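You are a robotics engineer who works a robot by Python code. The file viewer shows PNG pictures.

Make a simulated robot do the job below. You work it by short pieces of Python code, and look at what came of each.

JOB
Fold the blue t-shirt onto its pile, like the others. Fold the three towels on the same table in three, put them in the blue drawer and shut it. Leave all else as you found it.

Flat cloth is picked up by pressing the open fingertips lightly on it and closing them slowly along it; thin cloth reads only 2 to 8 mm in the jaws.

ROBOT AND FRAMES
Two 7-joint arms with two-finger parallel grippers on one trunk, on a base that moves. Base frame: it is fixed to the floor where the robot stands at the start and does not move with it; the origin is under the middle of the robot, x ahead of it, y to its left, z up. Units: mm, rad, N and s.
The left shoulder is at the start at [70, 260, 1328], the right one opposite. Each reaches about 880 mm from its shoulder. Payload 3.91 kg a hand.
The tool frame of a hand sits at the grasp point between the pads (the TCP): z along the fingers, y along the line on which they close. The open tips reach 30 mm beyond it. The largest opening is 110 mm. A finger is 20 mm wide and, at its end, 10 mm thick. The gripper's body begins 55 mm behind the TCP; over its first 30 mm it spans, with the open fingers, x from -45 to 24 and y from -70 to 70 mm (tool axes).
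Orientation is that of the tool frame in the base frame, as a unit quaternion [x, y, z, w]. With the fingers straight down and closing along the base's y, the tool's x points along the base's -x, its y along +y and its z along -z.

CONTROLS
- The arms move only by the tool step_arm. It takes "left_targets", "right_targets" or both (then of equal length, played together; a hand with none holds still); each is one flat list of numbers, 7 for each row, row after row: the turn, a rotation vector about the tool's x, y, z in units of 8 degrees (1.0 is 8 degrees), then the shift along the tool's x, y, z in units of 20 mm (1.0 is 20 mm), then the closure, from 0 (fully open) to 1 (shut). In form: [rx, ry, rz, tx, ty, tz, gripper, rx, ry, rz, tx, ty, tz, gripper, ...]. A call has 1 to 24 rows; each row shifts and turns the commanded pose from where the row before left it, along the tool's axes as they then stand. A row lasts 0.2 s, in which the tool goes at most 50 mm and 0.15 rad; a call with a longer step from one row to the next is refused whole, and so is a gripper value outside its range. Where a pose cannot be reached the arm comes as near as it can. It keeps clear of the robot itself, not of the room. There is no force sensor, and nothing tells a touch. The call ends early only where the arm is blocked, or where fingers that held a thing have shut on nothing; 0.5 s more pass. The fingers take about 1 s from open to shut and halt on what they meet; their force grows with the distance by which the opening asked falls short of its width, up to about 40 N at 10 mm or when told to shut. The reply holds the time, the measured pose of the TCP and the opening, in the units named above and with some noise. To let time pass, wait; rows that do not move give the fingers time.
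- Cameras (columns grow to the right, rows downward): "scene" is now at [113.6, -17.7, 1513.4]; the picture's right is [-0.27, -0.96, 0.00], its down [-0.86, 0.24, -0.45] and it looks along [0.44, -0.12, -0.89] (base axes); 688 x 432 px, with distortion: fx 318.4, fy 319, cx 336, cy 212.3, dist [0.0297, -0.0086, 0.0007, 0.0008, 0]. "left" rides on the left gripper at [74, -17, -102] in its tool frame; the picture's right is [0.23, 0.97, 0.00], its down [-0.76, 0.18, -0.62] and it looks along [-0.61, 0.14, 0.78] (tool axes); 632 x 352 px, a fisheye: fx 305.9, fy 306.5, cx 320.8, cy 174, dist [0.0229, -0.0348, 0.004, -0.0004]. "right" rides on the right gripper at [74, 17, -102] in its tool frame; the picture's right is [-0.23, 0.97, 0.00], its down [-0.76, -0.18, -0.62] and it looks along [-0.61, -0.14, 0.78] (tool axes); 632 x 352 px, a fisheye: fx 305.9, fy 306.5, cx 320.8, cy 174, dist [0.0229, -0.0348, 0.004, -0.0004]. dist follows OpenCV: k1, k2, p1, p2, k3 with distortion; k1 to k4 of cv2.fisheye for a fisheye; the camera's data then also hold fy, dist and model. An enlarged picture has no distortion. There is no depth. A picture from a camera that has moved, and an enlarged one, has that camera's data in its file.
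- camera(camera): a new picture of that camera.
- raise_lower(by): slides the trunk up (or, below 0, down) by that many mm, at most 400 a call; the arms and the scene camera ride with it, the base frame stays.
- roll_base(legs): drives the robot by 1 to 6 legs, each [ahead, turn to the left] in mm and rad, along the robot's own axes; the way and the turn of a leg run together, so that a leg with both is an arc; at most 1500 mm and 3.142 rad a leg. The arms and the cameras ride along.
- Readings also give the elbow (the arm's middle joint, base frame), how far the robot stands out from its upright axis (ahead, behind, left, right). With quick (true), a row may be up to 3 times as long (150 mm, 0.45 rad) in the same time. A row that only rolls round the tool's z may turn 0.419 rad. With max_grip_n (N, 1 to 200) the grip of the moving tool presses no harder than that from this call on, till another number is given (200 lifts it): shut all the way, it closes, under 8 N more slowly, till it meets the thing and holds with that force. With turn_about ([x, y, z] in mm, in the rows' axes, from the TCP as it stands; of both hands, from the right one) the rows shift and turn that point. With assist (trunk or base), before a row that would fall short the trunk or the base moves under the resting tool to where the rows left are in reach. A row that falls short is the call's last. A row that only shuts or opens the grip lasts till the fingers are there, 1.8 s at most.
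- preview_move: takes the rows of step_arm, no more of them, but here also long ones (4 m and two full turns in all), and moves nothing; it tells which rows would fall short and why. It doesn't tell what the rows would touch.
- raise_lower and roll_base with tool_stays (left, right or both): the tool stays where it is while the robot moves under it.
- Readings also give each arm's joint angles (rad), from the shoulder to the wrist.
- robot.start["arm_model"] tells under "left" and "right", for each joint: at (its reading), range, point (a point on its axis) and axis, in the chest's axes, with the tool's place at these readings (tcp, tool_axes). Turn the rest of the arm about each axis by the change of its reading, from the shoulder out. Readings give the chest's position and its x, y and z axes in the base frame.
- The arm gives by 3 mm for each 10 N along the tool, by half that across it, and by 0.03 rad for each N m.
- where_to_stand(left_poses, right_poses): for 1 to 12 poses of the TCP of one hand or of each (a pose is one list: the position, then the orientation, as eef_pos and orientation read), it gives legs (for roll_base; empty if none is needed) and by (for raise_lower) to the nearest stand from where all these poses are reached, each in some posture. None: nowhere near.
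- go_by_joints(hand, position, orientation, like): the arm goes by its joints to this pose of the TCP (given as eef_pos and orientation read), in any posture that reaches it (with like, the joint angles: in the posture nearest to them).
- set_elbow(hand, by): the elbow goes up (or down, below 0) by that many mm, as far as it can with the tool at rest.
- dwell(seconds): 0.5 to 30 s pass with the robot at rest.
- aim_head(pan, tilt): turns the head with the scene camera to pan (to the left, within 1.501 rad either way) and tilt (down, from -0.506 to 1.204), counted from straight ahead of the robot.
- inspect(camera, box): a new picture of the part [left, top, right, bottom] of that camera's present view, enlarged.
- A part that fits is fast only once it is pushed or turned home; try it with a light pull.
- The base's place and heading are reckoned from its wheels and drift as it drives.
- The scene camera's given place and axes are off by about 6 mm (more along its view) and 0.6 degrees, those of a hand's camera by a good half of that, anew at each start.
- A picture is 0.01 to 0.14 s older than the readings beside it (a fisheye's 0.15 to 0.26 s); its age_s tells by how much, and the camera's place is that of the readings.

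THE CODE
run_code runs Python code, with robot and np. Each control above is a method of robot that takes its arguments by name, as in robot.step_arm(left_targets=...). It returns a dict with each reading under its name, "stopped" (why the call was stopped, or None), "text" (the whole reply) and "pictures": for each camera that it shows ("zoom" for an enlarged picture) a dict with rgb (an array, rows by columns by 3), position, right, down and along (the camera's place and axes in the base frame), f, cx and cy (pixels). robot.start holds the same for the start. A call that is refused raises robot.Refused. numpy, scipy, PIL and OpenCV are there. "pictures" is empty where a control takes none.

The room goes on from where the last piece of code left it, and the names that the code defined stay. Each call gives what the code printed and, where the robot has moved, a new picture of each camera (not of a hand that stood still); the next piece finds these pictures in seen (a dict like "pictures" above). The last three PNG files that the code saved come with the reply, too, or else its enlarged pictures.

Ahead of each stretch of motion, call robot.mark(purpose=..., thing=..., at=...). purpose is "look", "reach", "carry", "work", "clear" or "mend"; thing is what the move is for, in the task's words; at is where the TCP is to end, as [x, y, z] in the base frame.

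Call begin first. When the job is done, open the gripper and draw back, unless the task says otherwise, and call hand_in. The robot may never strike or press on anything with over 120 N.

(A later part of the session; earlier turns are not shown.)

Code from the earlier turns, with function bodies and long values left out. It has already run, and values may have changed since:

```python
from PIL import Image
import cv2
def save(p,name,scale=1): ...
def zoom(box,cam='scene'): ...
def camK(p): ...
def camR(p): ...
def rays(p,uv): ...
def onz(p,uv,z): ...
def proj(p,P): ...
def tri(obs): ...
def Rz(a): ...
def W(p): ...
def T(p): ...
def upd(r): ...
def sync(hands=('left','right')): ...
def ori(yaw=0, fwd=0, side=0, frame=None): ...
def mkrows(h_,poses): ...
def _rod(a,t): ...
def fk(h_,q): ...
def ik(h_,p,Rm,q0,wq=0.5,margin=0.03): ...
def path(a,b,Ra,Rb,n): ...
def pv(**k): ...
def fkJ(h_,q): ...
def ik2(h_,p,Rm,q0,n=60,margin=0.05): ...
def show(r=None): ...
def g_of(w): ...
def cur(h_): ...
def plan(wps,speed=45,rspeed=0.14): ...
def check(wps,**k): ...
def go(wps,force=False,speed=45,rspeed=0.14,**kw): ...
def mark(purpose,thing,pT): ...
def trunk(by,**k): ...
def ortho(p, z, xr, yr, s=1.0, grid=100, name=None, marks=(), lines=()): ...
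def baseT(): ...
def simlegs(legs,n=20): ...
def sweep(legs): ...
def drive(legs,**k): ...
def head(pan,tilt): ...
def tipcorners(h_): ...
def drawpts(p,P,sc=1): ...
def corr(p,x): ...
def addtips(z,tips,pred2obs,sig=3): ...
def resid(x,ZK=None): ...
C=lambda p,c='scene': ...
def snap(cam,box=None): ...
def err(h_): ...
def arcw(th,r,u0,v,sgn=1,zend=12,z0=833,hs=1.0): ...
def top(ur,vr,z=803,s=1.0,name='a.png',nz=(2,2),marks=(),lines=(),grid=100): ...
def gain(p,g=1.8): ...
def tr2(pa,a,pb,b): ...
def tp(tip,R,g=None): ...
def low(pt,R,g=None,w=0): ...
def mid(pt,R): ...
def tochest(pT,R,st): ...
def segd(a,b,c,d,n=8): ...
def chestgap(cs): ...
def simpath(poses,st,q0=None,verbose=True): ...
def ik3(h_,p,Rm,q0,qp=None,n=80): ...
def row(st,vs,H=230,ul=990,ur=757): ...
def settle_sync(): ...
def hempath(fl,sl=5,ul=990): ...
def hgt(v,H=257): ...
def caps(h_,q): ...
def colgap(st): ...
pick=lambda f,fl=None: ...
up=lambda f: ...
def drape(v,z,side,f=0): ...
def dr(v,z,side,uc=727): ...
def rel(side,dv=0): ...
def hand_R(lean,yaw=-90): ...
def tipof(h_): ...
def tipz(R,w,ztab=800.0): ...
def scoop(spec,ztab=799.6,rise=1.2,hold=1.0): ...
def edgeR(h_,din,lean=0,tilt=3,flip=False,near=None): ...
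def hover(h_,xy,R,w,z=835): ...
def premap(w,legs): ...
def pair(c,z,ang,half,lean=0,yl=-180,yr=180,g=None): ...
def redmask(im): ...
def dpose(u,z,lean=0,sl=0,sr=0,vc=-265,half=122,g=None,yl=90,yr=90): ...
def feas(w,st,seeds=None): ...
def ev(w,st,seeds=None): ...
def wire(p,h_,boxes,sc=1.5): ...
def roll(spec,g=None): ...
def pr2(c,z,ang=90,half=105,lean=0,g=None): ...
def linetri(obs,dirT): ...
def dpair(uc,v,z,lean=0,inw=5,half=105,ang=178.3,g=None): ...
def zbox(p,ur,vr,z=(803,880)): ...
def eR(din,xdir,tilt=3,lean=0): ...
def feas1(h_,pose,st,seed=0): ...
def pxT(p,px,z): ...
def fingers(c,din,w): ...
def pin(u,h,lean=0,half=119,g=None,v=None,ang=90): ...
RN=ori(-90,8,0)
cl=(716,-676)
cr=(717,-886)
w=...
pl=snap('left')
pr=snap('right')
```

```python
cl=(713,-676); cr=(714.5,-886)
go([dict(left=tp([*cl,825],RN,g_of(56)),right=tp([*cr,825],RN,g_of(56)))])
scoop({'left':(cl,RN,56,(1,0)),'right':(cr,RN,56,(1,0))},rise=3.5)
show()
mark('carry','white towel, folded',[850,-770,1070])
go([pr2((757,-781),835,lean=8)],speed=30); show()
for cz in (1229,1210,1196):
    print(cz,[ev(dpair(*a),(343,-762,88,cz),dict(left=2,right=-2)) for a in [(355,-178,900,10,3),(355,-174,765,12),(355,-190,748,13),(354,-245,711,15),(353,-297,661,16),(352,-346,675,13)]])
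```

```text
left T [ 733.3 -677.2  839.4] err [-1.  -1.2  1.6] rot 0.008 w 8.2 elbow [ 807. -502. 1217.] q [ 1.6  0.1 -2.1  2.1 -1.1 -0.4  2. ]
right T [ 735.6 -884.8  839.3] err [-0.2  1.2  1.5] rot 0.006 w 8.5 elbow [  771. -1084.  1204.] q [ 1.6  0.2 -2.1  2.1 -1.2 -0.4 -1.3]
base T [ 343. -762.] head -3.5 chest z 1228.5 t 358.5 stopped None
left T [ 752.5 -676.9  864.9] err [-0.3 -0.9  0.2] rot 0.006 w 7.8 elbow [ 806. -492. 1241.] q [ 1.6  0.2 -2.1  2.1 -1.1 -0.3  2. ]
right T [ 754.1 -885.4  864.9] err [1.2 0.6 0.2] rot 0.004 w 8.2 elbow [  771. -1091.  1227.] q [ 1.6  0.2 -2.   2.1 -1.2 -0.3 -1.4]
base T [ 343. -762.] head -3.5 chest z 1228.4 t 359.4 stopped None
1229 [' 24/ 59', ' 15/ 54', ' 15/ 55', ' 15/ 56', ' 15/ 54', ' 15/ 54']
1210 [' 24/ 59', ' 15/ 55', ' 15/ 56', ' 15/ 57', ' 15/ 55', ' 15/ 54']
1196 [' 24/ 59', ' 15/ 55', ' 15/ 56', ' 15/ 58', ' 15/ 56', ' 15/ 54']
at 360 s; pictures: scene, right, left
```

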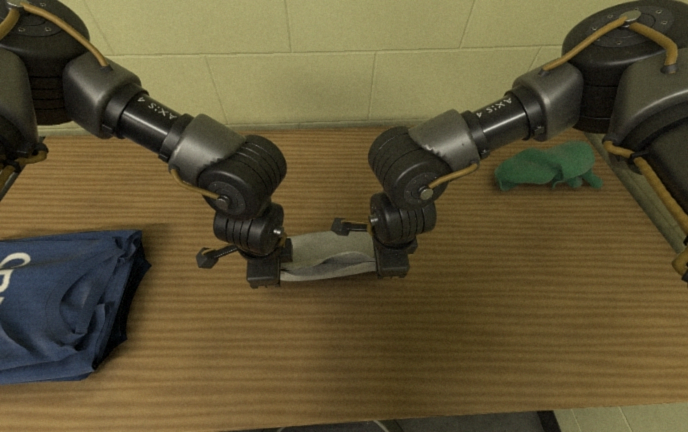

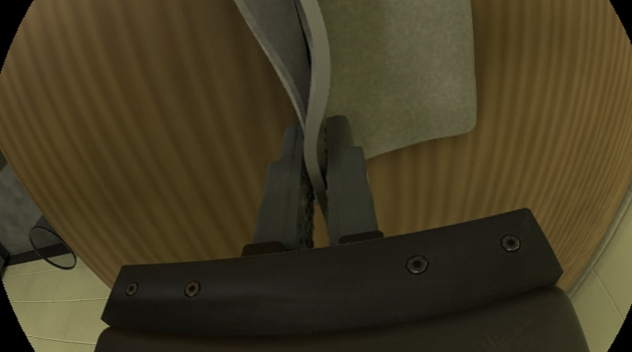

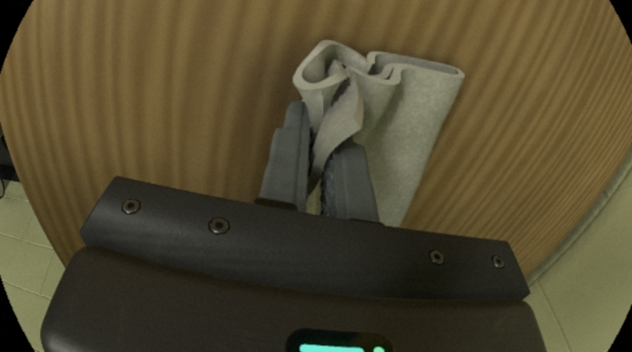

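```python
go([pr2((835,-778),940,lean=9),pr2((861,-775),1040,lean=10)],speed=35); show()
p=snap('left',[200,0,480,200]); Image.fromarray(p['rgb']).save('a.png')
```

```text
left T [ 855.5 -670.2 1070. ] err [-0.2 -0.2  0.5] rot 0.005 w 7.8 elbow [ 763. -445. 1393.] q [ 2.1  0.3 -1.9  1.9 -1.2  0.2  1.7]
right T [ 856.4 -878.8 1070.6] err [0.6 1.2 1.1] rot 0.005 w 8.2 elbow [  732. -1096.  1391.] q [ 2.   0.2 -1.9  1.8 -1.2  0.2 -1.6]
base T [ 343. -762.] head -3.5 chest z 1226.9 t 361.6 stopped None
at 363 s; pictures: scene, right, left, a.png
```

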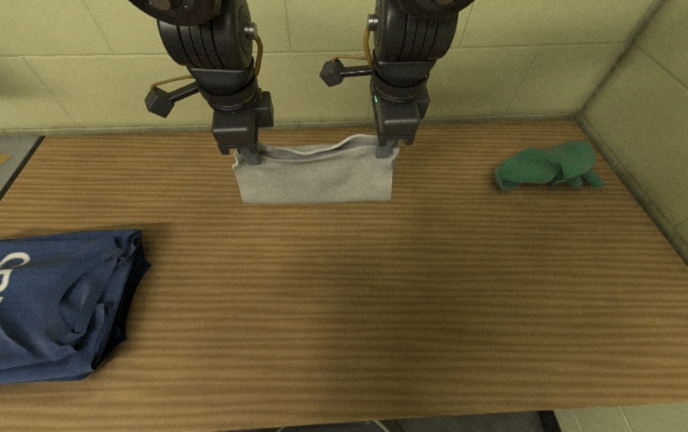

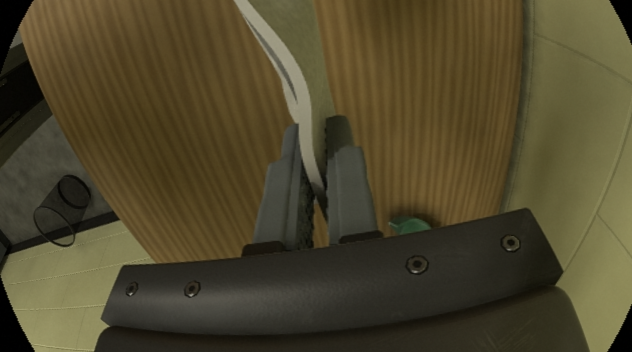

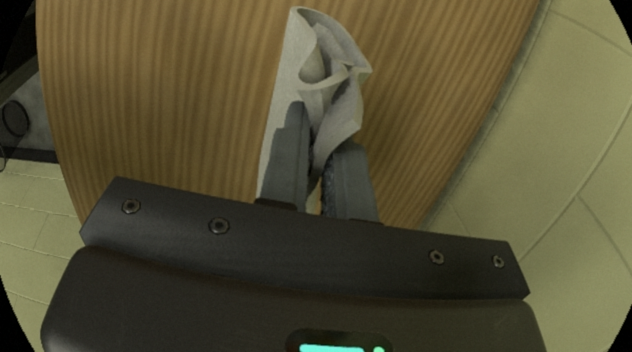

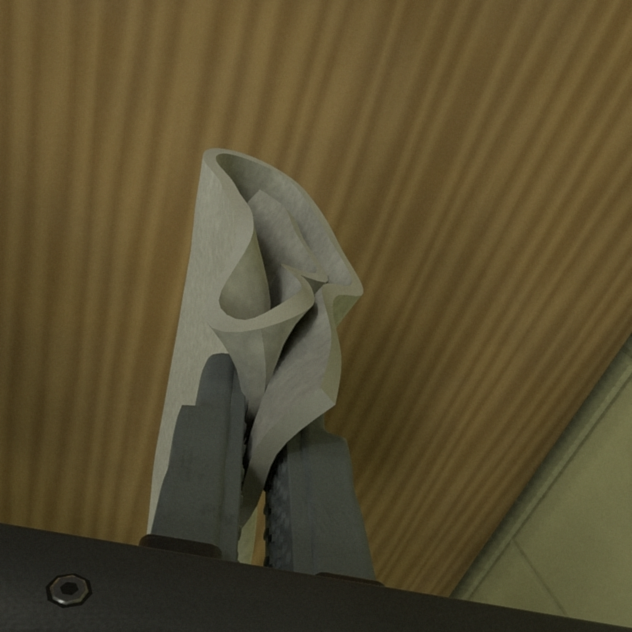

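```python
legs=[[0,np.radians(91.5)]]
sweep(legs)
mark('carry','white towel, folded',[355,-240,1070])
drive(legs); show()
top((100,620),(-560,0),640,2,grid=50)
```

```text
left_elbow u 15.0 737.0 v -413.0 -236.0
right_elbow u 667.0 856.0 v -1064.0 -365.0
left_eef_pos u 238.0 847.0 v -630.0 -242.0
right_eef_pos u 446.0 869.0 v -837.0 -246.0
end [ 343.4 -762.2] 88.03250853100317
left T [ 241.4 -250.9 1069.4] err [0. 0. 0.] rot 0.000 w 7.5 elbow [  18. -346. 1392.] q [ 2.1  0.3 -1.9  1.9 -1.2  0.2  1.7]
right T [ 449.6 -245.1 1069.8] err [0. 0. 0.] rot 0.000 w 8.2 elbow [ 667. -365. 1391.] q [ 2.   0.2 -1.9  1.8 -1.2  0.2 -1.6]
base T [ 340. -764.] head 87.6 chest z 1226.9 t 367.8 stopped None
at 368 s; pictures: scene, right, left, a.png
```

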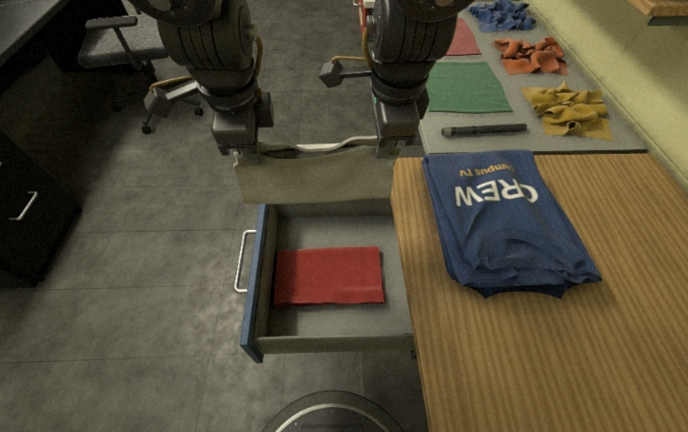

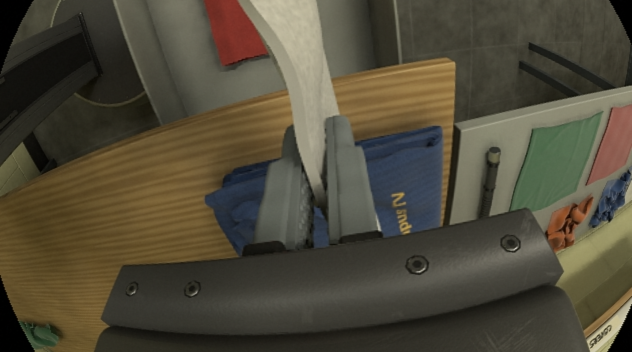

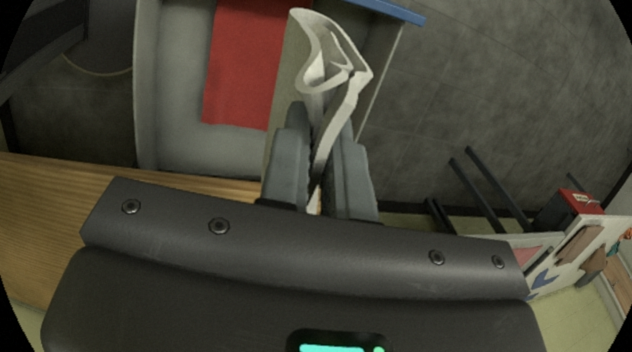

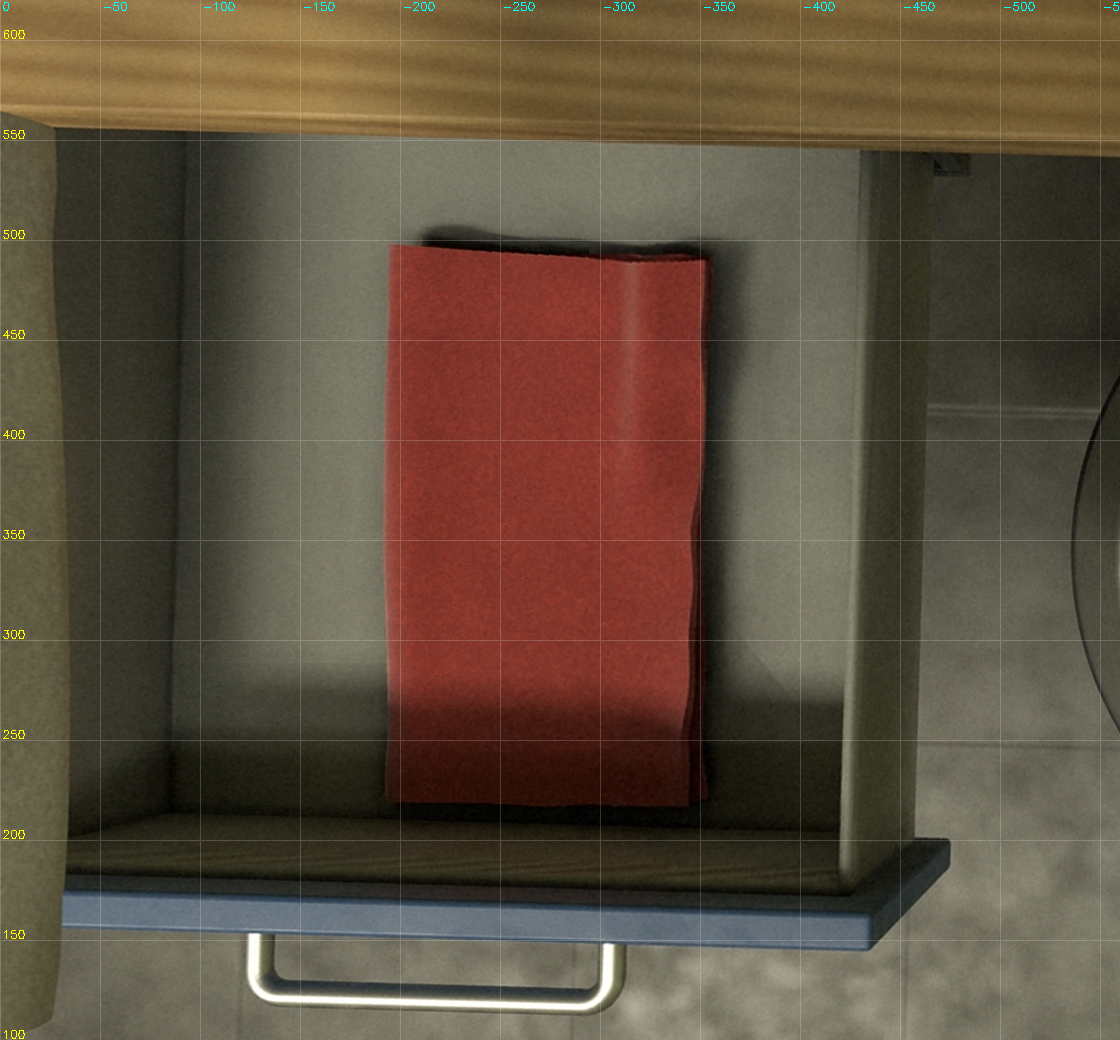

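```python
mark('carry','white towel, folded',[353,-305,690])
w=[dpair(355,-198,900,10,3),dpair(356,-196,772,12)]
w2=[dpair(356,-208,748,13),dpair(355,-252,711,15),dpair(354,-299,663,16)]
print(check(w+w2))
go(w,speed=35); show()
```

```text
(12, 'every row is in reach')
left T [ 253.4 -198.8  801.2] err [-0.   0.4 -0. ] rot 0.004 w 7.5 elbow [  87. -303. 1194.] q [ 1.5  0.1 -2.2  1.4 -1.  -0.2  1.4]
right T [ 457.5 -205.8  801. ] err [-0.7 -0.6 -0.2] rot 0.005 w 8.2 elbow [ 613. -324. 1197.] q [ 1.5  0.  -2.2  1.4 -1.  -0.2 -1.8]
base T [ 340. -764.] head 87.6 chest z 1229.6 t 370.6 stopped None
at 371 s; pictures: scene, right, left
```

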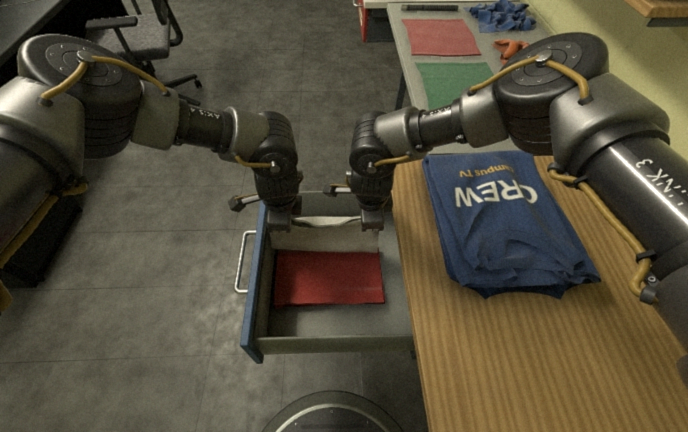

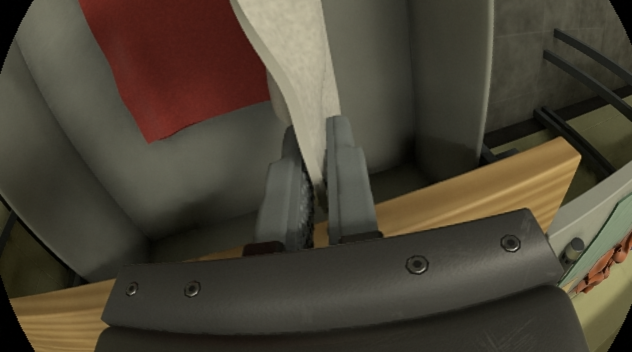

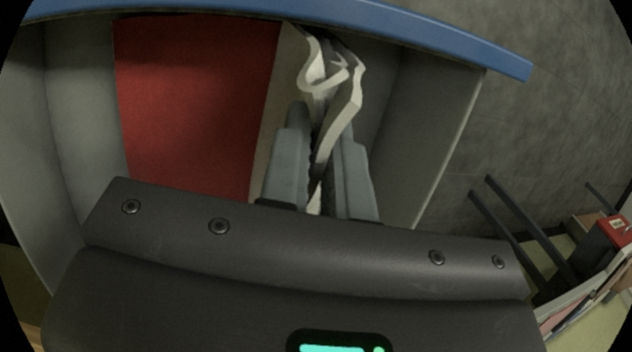

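```python
top((170,540),(-400,-60),645,2.6,grid=50)
pr=snap('right'); 
ortho(pr,645,(380,540),(-380,-100),s=3,grid=20,name='b.png');
```

```text
at 372 s; pictures: a.png, b.png
```

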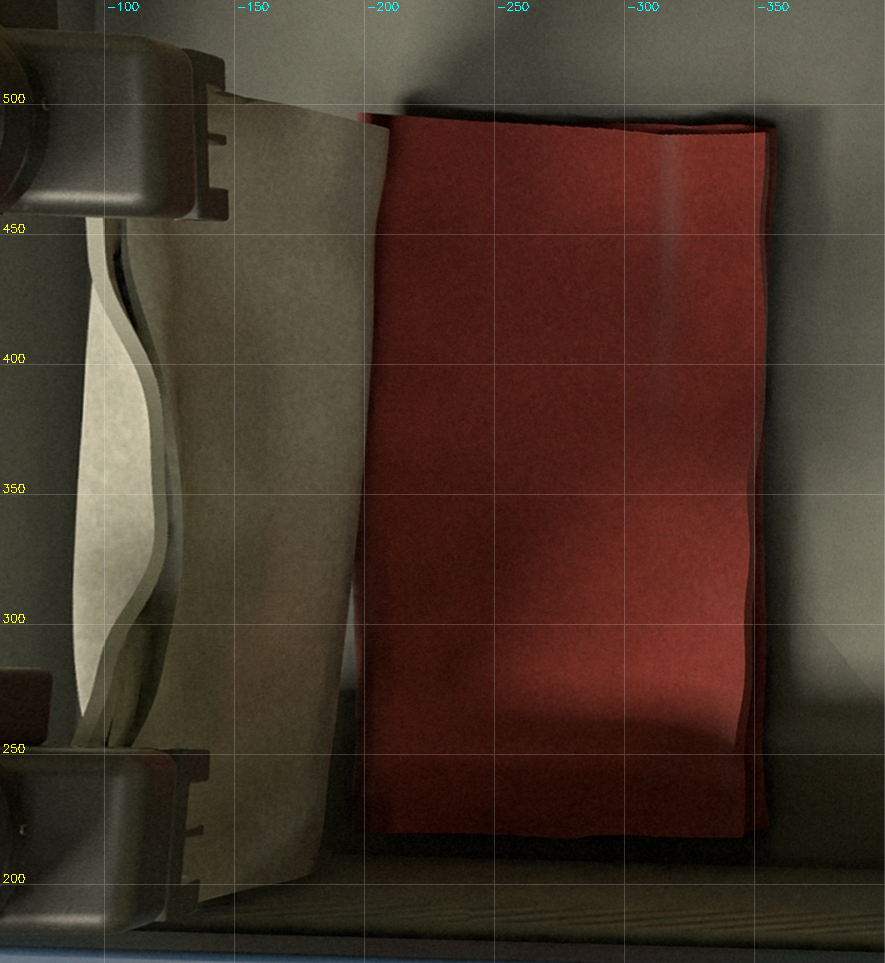

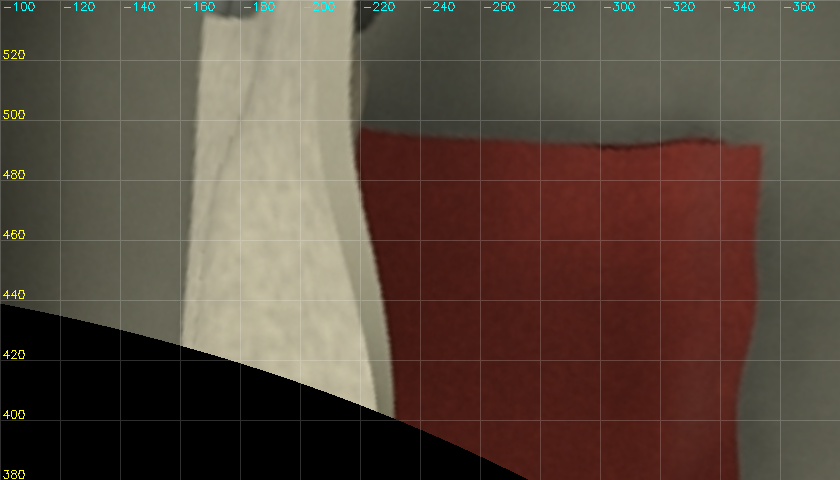

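```python
w2=[dpair(357,-210,746,13),dpair(356,-254,709,15),dpair(355,-301,663,16)]
go(w2,speed=28); show()
top((170,540),(-420,-100),652,2.6,grid=50)
```

```text
left T [ 251.4 -305.5  691.3] err [-0.9  0.7 -0.4] rot 0.002 w 7.5 elbow [  83. -328. 1088.] q [ 1.2  0.1 -2.2  1.6 -1.  -0.6  1.5]
right T [ 456.1 -313.4  692.4] err [-1.1 -1.1  0.7] rot 0.003 w 8.2 elbow [ 621. -349. 1091.] q [ 1.2  0.1 -2.2  1.6 -1.  -0.6 -1.6]
base T [ 340. -764.] head 87.6 chest z 1227.1 t 373.9 stopped None
at 374 s; pictures: scene, right, left, a.png
```

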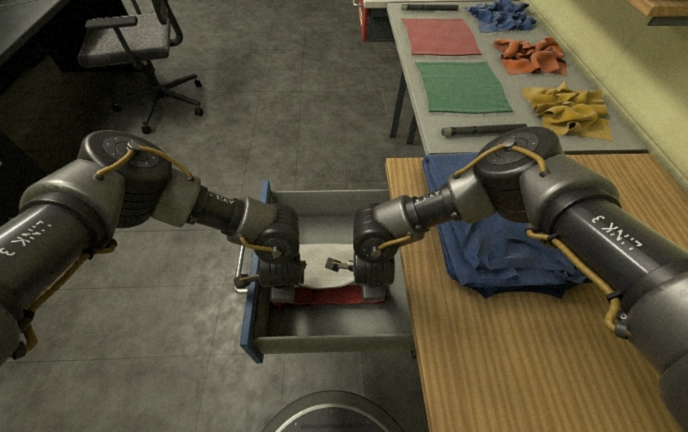

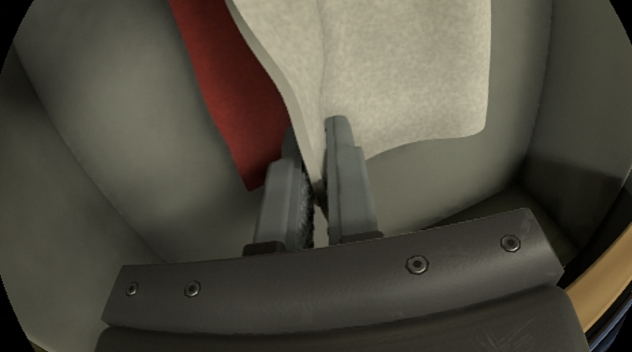

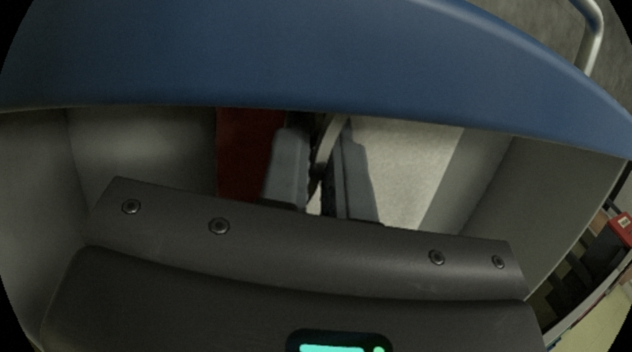

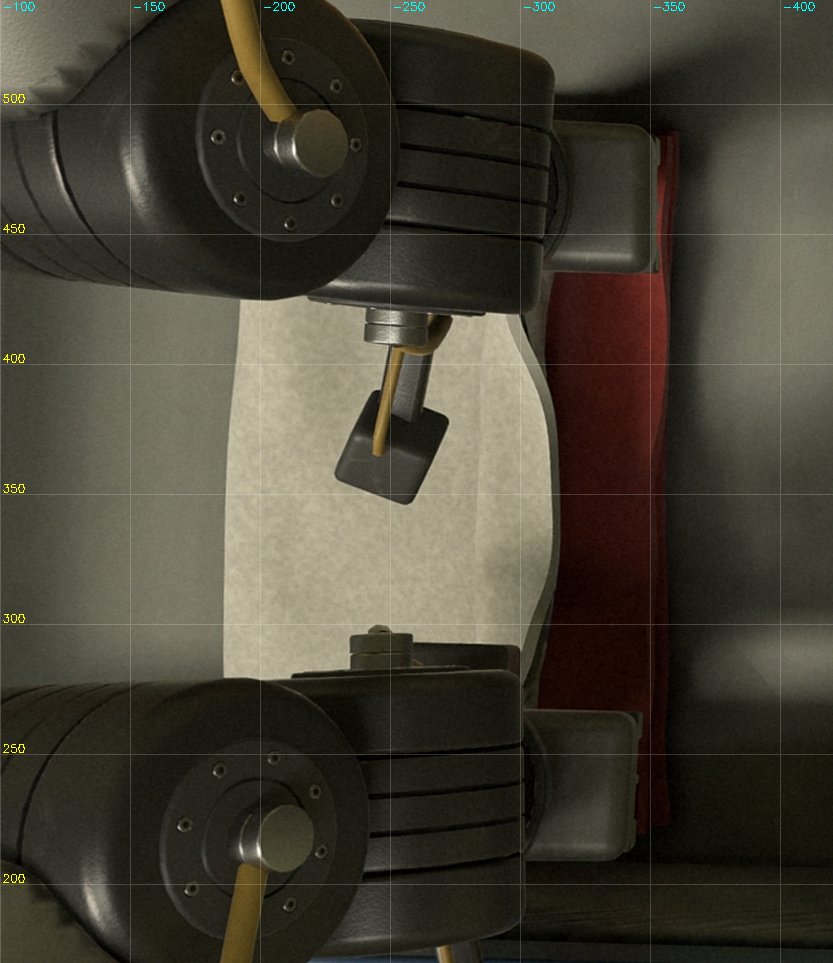

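```python
mark('clear','white towel, folded',[353,-335,930])
w=[dpair(355,-310,666,16),dict(**dpair(354,-331,666,15,g=g_of(38)),n=3),dpair(354,-350,676,13),dpair(354,-353,732,8),dpair(353,-330,900,5,2,115)]
print(check(w))
go(w,speed=35); show()
top((170,540),(-420,-100),652,2.6,grid=50)
```

```text
(11, 'every row is in reach')
left T [ 238.6 -328.6  929.2] err [-0.4  0.6 -0.7] rot 0.003 w 38.1 elbow [  40. -311. 1295.] q [ 1.8  0.2 -2.   2.1 -1.2 -0.1  1.9]
right T [ 467.1 -335.8  929.8] err [ 0.3  0.2 -0.1] rot 0.004 w 38.1 elbow [ 666. -335. 1296.] q [ 1.8  0.2 -2.   2.1 -1.2 -0.1 -1.3]
base T [ 340. -764.] head 87.6 chest z 1226.0 t 377.0 stopped None
at 377 s; pictures: scene, right, left, a.png
```

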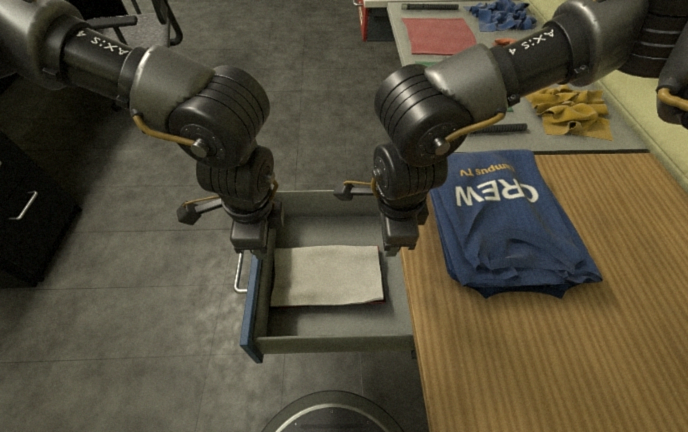

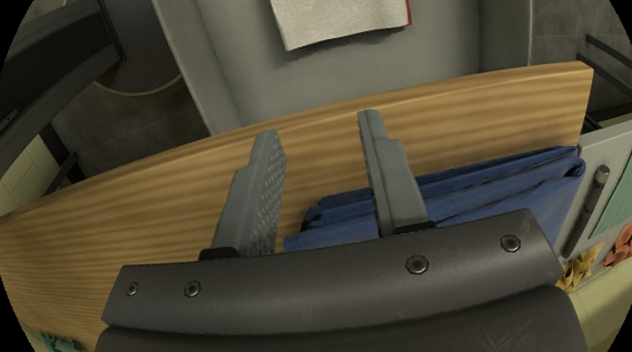

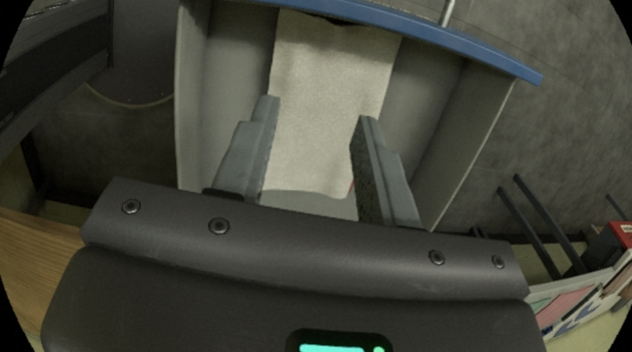

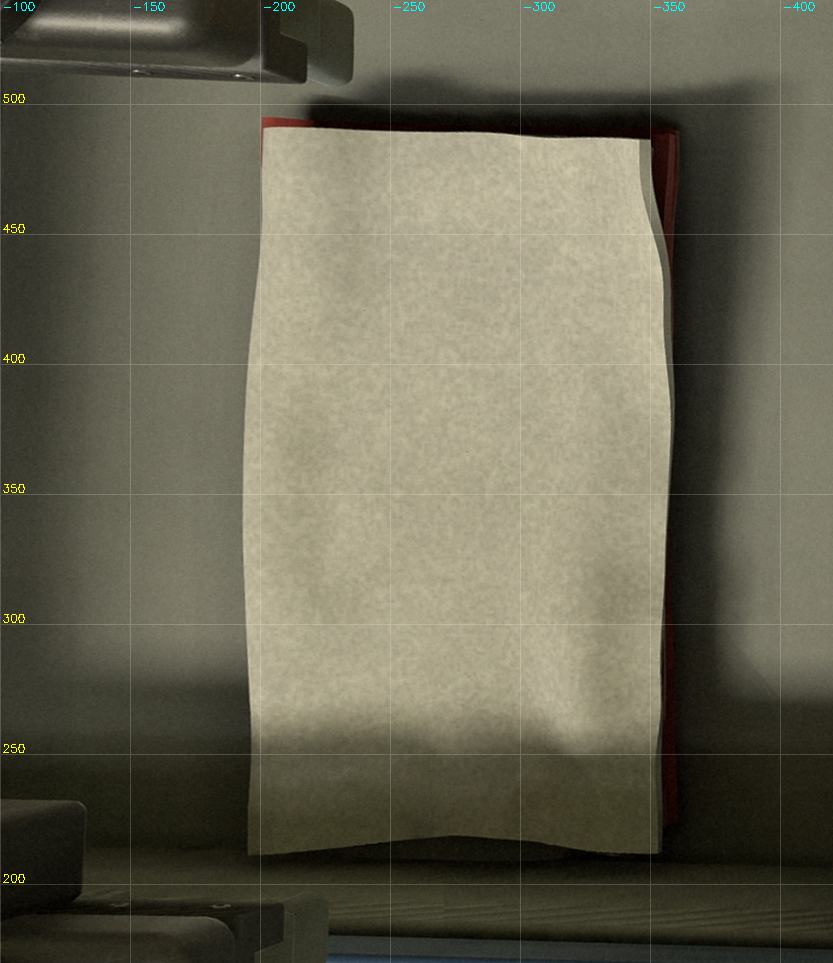

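```python
mark('reach','green towel',[590,-1200,1020])
w=[dict(left=tp([200,-350,990],ori(-30,0,0),g_of(46)),right=tp([660,-395,990],ori(-20,0,0),g_of(46)))]
print(check(w))
wa=[dict(left=tp([230,-335,960],ori(-10,0,0),g_of(46)),right=tp([520,-345,970],ori(-6,0,0),g_of(46)))]+w
print(check(wa))
go(wa); show()
legs=[[0,np.radians(-20-87.6)]]
sweep(legs)
```

```text
(5, 'every row is in reach')
(6, 'every row is in reach')
left T [ 199.2 -351.  1019.3] err [-0.8 -1.  -0.7] rot 0.005 w 46.2 elbow [ -27. -344. 1360.] q [ 2.   0.4 -1.9  2.3 -1.2  0.2  1.4]
right T [ 659.7 -395.7 1020. ] err [-0.3 -0.7  0. ] rot 0.004 w 46.2 elbow [ 875. -468. 1352.] q [ 2.1  0.8 -2.   2.4 -1.3  0.2 -1.3]
base T [ 340. -764.] head 87.6 chest z 1226.7 t 379.4 stopped None
left_elbow u 14.0 851.0 v -540.0 -206.0
right_elbow u 460.0 951.0 v -1363.0 -519.0
left_eef_pos u 239.0 776.0 v -754.0 -328.0
right_eef_pos u 594.0 827.0 v -1179.0 -427.0
end [ 340.3 -763.6] -19.967202043195915
at 379 s; pictures: scene, right, left
```

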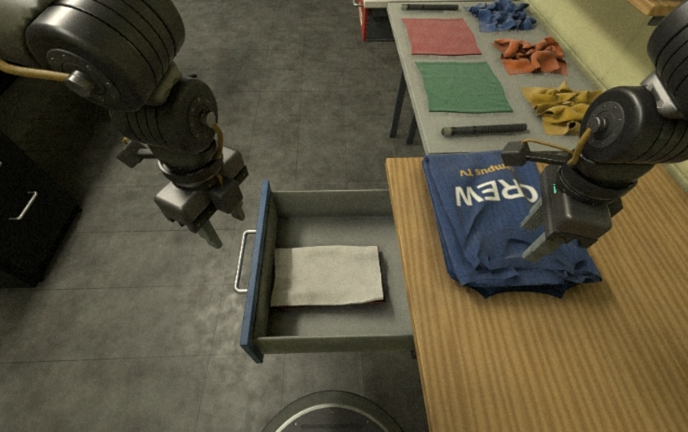

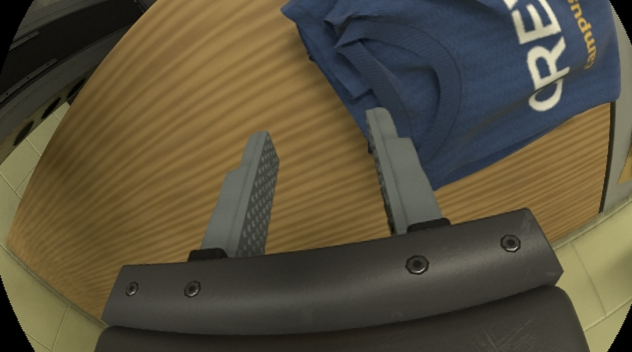

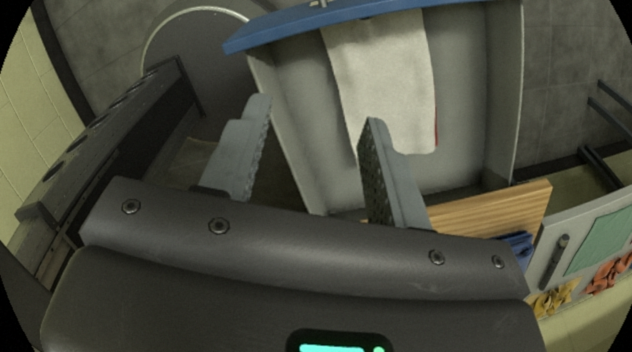

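```python
drive(legs); show()
ps=snap('scene')
uv=proj(ps,W([[u,v,z] for u in (920,1130) for v in (-1520,-1200) for z in (803,860)])); lo=uv.min(0); hi=uv.max(0); print(lo,hi)
G1=snap('scene',[int(lo[0]),int(lo[1]),int(hi[0]),int(hi[1])])
im=np.clip((G1['rgb']/255.)**0.8*1.5*255,0,255).astype(np.uint8)
Image.fromarray(cv2.resize(im,None,fx=1.6,fy=1.6,interpolation=cv2.INTER_CUBIC)).save('b.png')
top((880,1180),(-1540,-1160),810,2.8,grid=50)
```

```text
left T [ 776.9 -736.2 1019.2] err [0. 0. 0.] rot 0.000 w 46.2 elbow [ 846. -521. 1360.] q [ 2.   0.4 -1.9  2.3 -1.2  0.2  1.4]
right T [  608.7 -1166.6  1020.4] err [0. 0. 0.] rot 0.000 w 46.2 elbow [  481. -1355.  1352.] q [ 2.1  0.8 -2.   2.4 -1.3  0.2 -1.3]
base T [ 343. -763.] head -18.1 chest z 1226.7 t 384.4 stopped None
[388.5  86.5] [538.5 175.6]
at 384 s; pictures: scene, right, left, b.png, a.png
```

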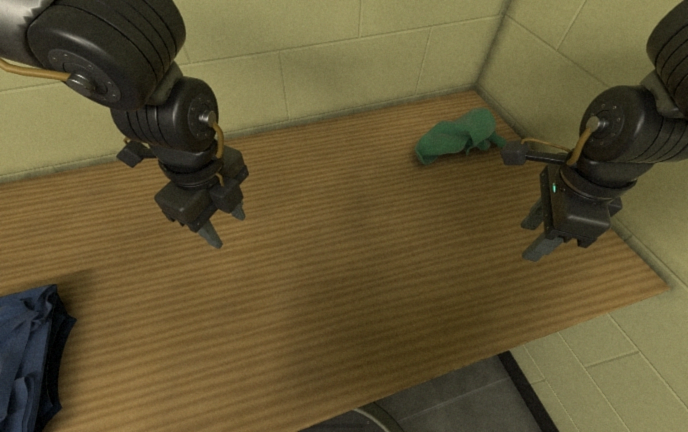

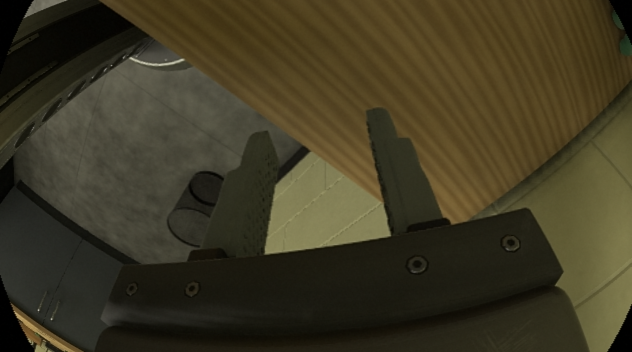

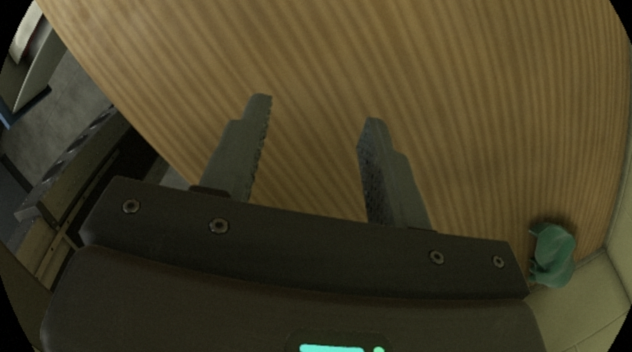

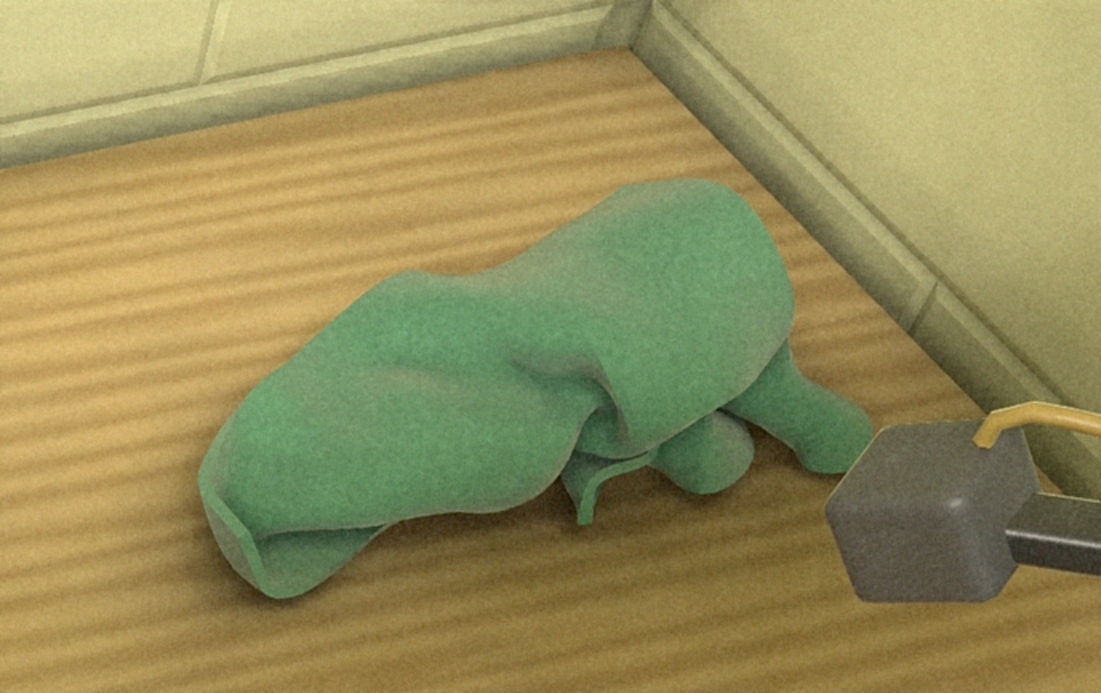

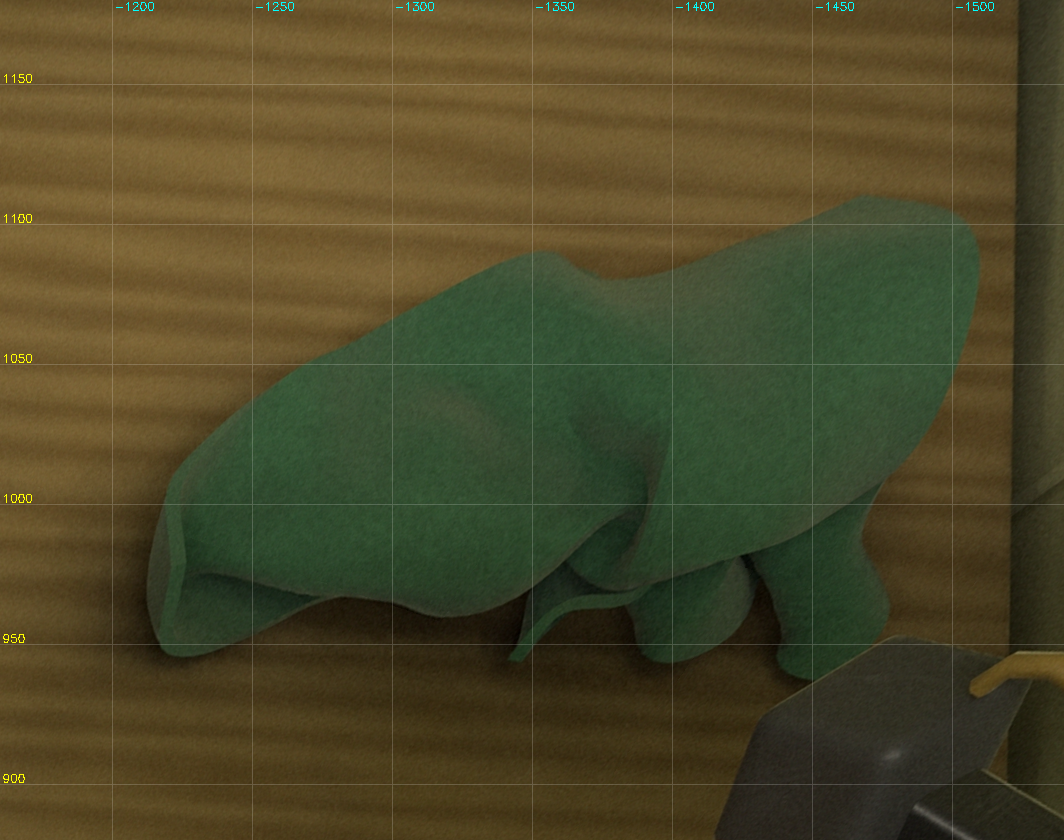

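```python
G2=snap('left',[515,212,595,298])
def bright(p,name,k=1.5,f=1.6):
    im=np.clip((p['rgb']/255.)**0.8*k*255,0,255).astype(np.uint8)
    Image.fromarray(cv2.resize(im,None,fx=f,fy=f,interpolation=cv2.INTER_CUBIC)).save(name)
bright(G2,'a.png',1.3,1.5)
print(G2['rgb'].shape,G1['rgb'].shape,T(G2['position']),T(G1['position']))
```

```text
(632, 632, 3) (433, 688, 3) [ 818.7 -673.2 1123.9] [ 469.1 -803.1 1410.7]
at 384 s; pictures: a.png
```

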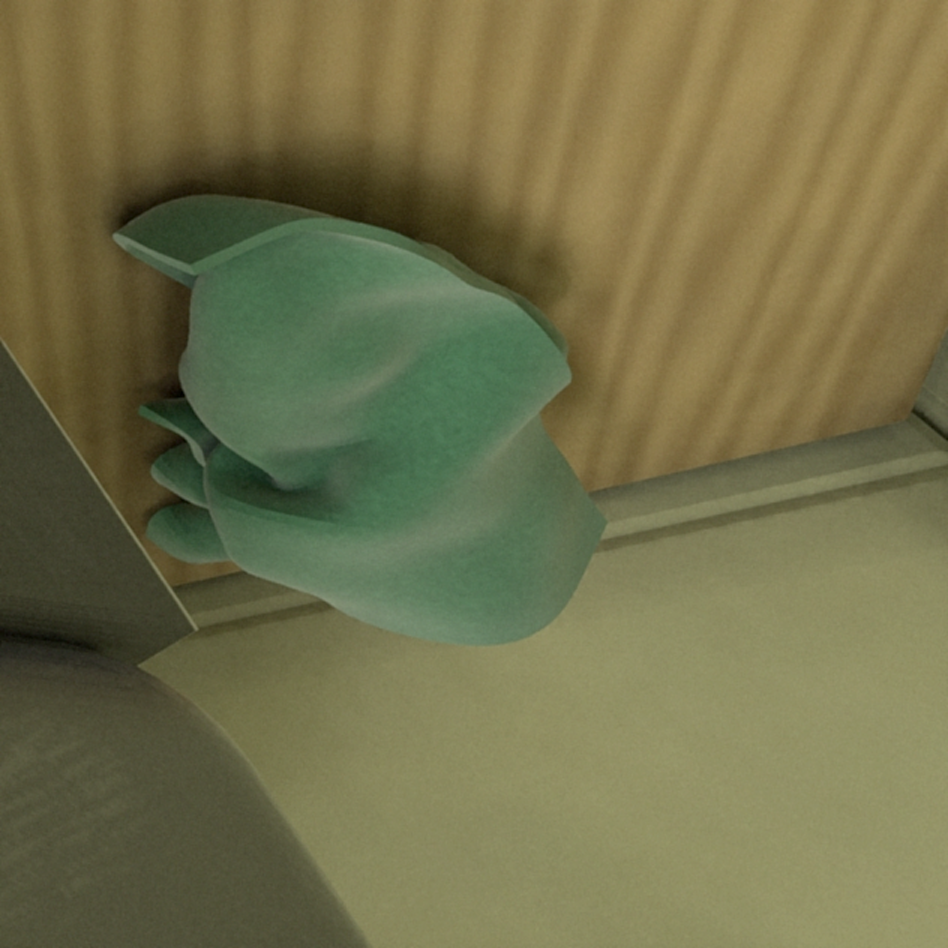

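```python
for nm,a,b in [('corner',(248,540),(193,270)),('near low',(266,592),(116,238)),('far edge',(203,482),(310,225)),('tip2',(585,522),(142,411)),('hump',(410,271),(570,378)),('lobe',(700,490),(153,470))]:
    print(nm,tr2(G1,np.array(a)/1.6,G2,np.array(b)/1.5))
g1=snap('scene',[410,135,450,170]); bright(g1,'a.png',1.7,1.3)
g2=snap('left',[520,218,560,250]); bright(g2,'b.png',1.5,1.3)
```

```text
corner (array([  953.4, -1205.1,   838.1]), array([2.1, 3.3]))
near low (array([  944.3, -1212.4,   817.3]), array([0.5, 0.6]))
far edge (array([  987.6, -1206.5,   834.1]), array([2.2, 3.8]))
tip2 (array([  943.3, -1342.1,   812.6]), array([0.5, 0.7]))
hump (array([ 1050.9, -1321.7,   847.9]), array([0.5, 1.1]))
lobe (array([  942.8, -1389.6,   813.9]), array([0.2, 0.1]))
at 384 s; pictures: a.png, b.png
```

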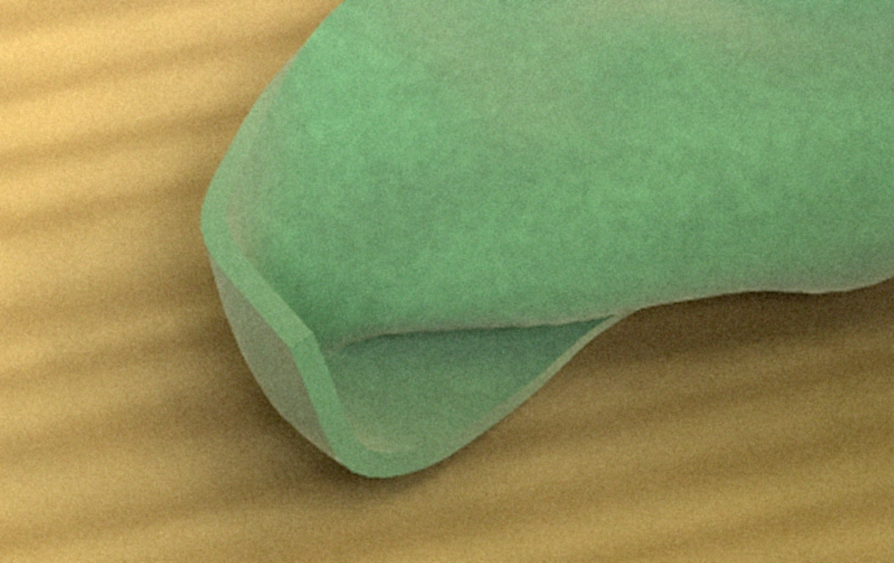

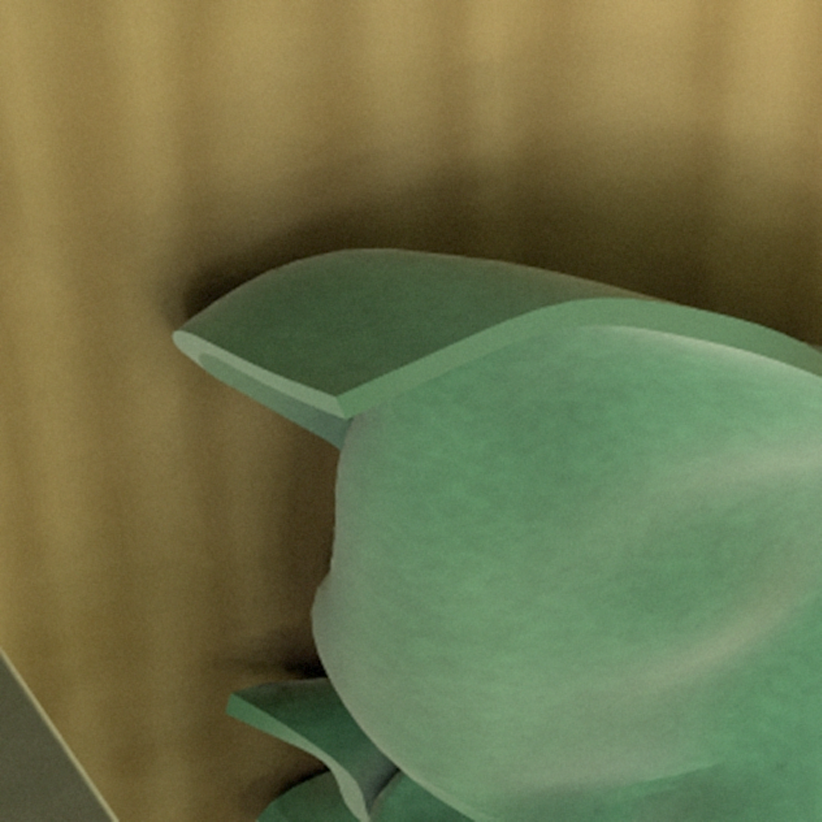

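```python
print('corner',tr2(g1,np.array((303,340))/1.3,g2,np.array((343,407))/1.3))
print('low',tr2(g1,np.array((352,462))/1.3,g2,np.array((178,338))/1.3))
for hd in (-30,-38,-45,-52):
    for f,s in ((25,0),(25,-10),(30,-15),(20,-20)):
        print(hd,f,s,feas1('left',tp([962,-1206,820],ori(180,f,s)),(343,-763,hd,1227),seed=0), 'colgap',colgap((343,-763,hd,1227)))
```

```text
corner (array([  953.7, -1203.7,   839.4]), array([1.4, 2.2]))
low (array([  944.7, -1213.5,   816.6]), array([2.7, 3.2]))
-30 25 0 (66, 5, array([ 1.1, -0.3, -0.7,  0.5, -0.4, -1.3, -1.6])) colgap 163.29165124598853
-30 25 -10 (51, 4, array([ 1. , -0.3, -0.6,  0.5, -0.1, -1.2, -1.8])) colgap 163.29165124598853
-30 30 -15 (24, 7, array([ 1.1, -0.3, -0.9,  0.4, -0.4, -0.9, -1.3])) colgap 163.29165124598853
-30 20 -20 (29, 13, array([ 1.5, -0.3, -2.5,  0.6, -0.5,  0.2,  0.3])) colgap 163.29165124598853
-38 25 0 (118, 17, array([ 1.4, -0.3, -2.5,  0.4, -1. ,  0.3,  0.2])) colgap 145.49793669861452
-38 25 -10 (17, 13, array([ 1.4, -0.3, -2.5,  0.4, -0.8,  0.2,  0.2])) colgap 145.49793669861452
-38 30 -15 (0, 15, array([ 1.3, -0.3, -2. ,  0.3, -0.9, -0.2, -0.2])) colgap 145.49793669861452
-38 20 -20 (0, 29, array([ 1.4, -0.2, -2. ,  0.5, -0.8, -0.1, -0.2])) colgap 145.49793669861452
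-45 25 0 (31, 20, array([ 1.4, -0.3, -2.5,  0.4, -1. ,  0.3,  0.2])) colgap 130.1801948466054
-45 25 -10 (0, 34, array([ 1.4, -0.1, -2. ,  0.5, -1. , -0.2, -0.1])) colgap 130.1801948466054
-45 30 -15 (0, 45, array([ 1.4, -0. , -2. ,  0.8, -1. , -0.4,  0.1])) colgap 130.1801948466054
-45 20 -20 (0, 56, array([ 1.4,  0.1, -1.9,  0.9, -0.9, -0.2,  0. ])) colgap 130.1801948466054
-52 25 0 (1, 29, array([ 1.4, -0.2, -2.2,  0.2, -1.2,  0.1, -0.1])) colgap 115.33681299942839
-52 25 -10 (0, 60, array([ 1.5,  0.1, -2. ,  0.9, -1.1, -0.3,  0.1])) colgap 115.33681299942839
-52 30 -15 (0, 65, array([ 1.5,  0.2, -2. ,  1. , -1. , -0.5,  0.2])) colgap 115.33681299942839
-52 20 -20 (0, 75, array([ 1.5,  0.3, -1.9,  1.1, -0.9, -0.3,  0.1])) colgap 115.33681299942839
at 384 s; pictures: none, as the robot has not moved
```

```python
legs=[[0,np.radians(-31)]]
sweep(legs)
mark('reach','green towel, first corner',[948,-1201,850])
drive(legs); show()
ps=snap('scene')
uv=proj(ps,W([[u,v,z] for u in (930,1010) for v in (-1250,-1180) for z in (803,850)])); lo=uv.min(0); hi=uv.max(0); print(lo,hi)
g3=snap('scene',[int(lo[0]),int(lo[1]),int(hi[0]),int(hi[1])]); bright(g3,'a.png',1.7,1.3)
print(proj(g3,W([[953.5,-1204.5,839],[944.5,-1213,817]]))*1.3)
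```

```text
left_elbow u 852.0 901.0 v -814.0 -534.0
right_elbow u 156.0 465.0 v -1371.0 -1342.0
left_eef_pos u 728.0 778.0 v -964.0 -748.0
right_eef_pos u 363.0 598.0 v -1246.0 -1174.0
end [ 342.6 -762.5] -49.07791524483278
left T [ 728.4 -964.5 1019.3] err [0. 0. 0.] rot 0.000 w 46.2 elbow [ 897. -816. 1360.] q [ 2.   0.4 -1.9  2.3 -1.2  0.2  1.4]
right T [  361.3 -1246.   1020.3] err [0. 0. 0.] rot 0.000 w 46.2 elbow [  155. -1341.  1352.] q [ 2.1  0.8 -2.   2.4 -1.3  0.2 -1.3]
base T [ 345. -763.] head -49.4 chest z 1226.7 t 386.4 stopped None
[238.6 130.5] [282.9 172.2]
[[470.7 302.7]
 [555.4 383.9]]
at 386 s; pictures: scene, right, left, a.png
```

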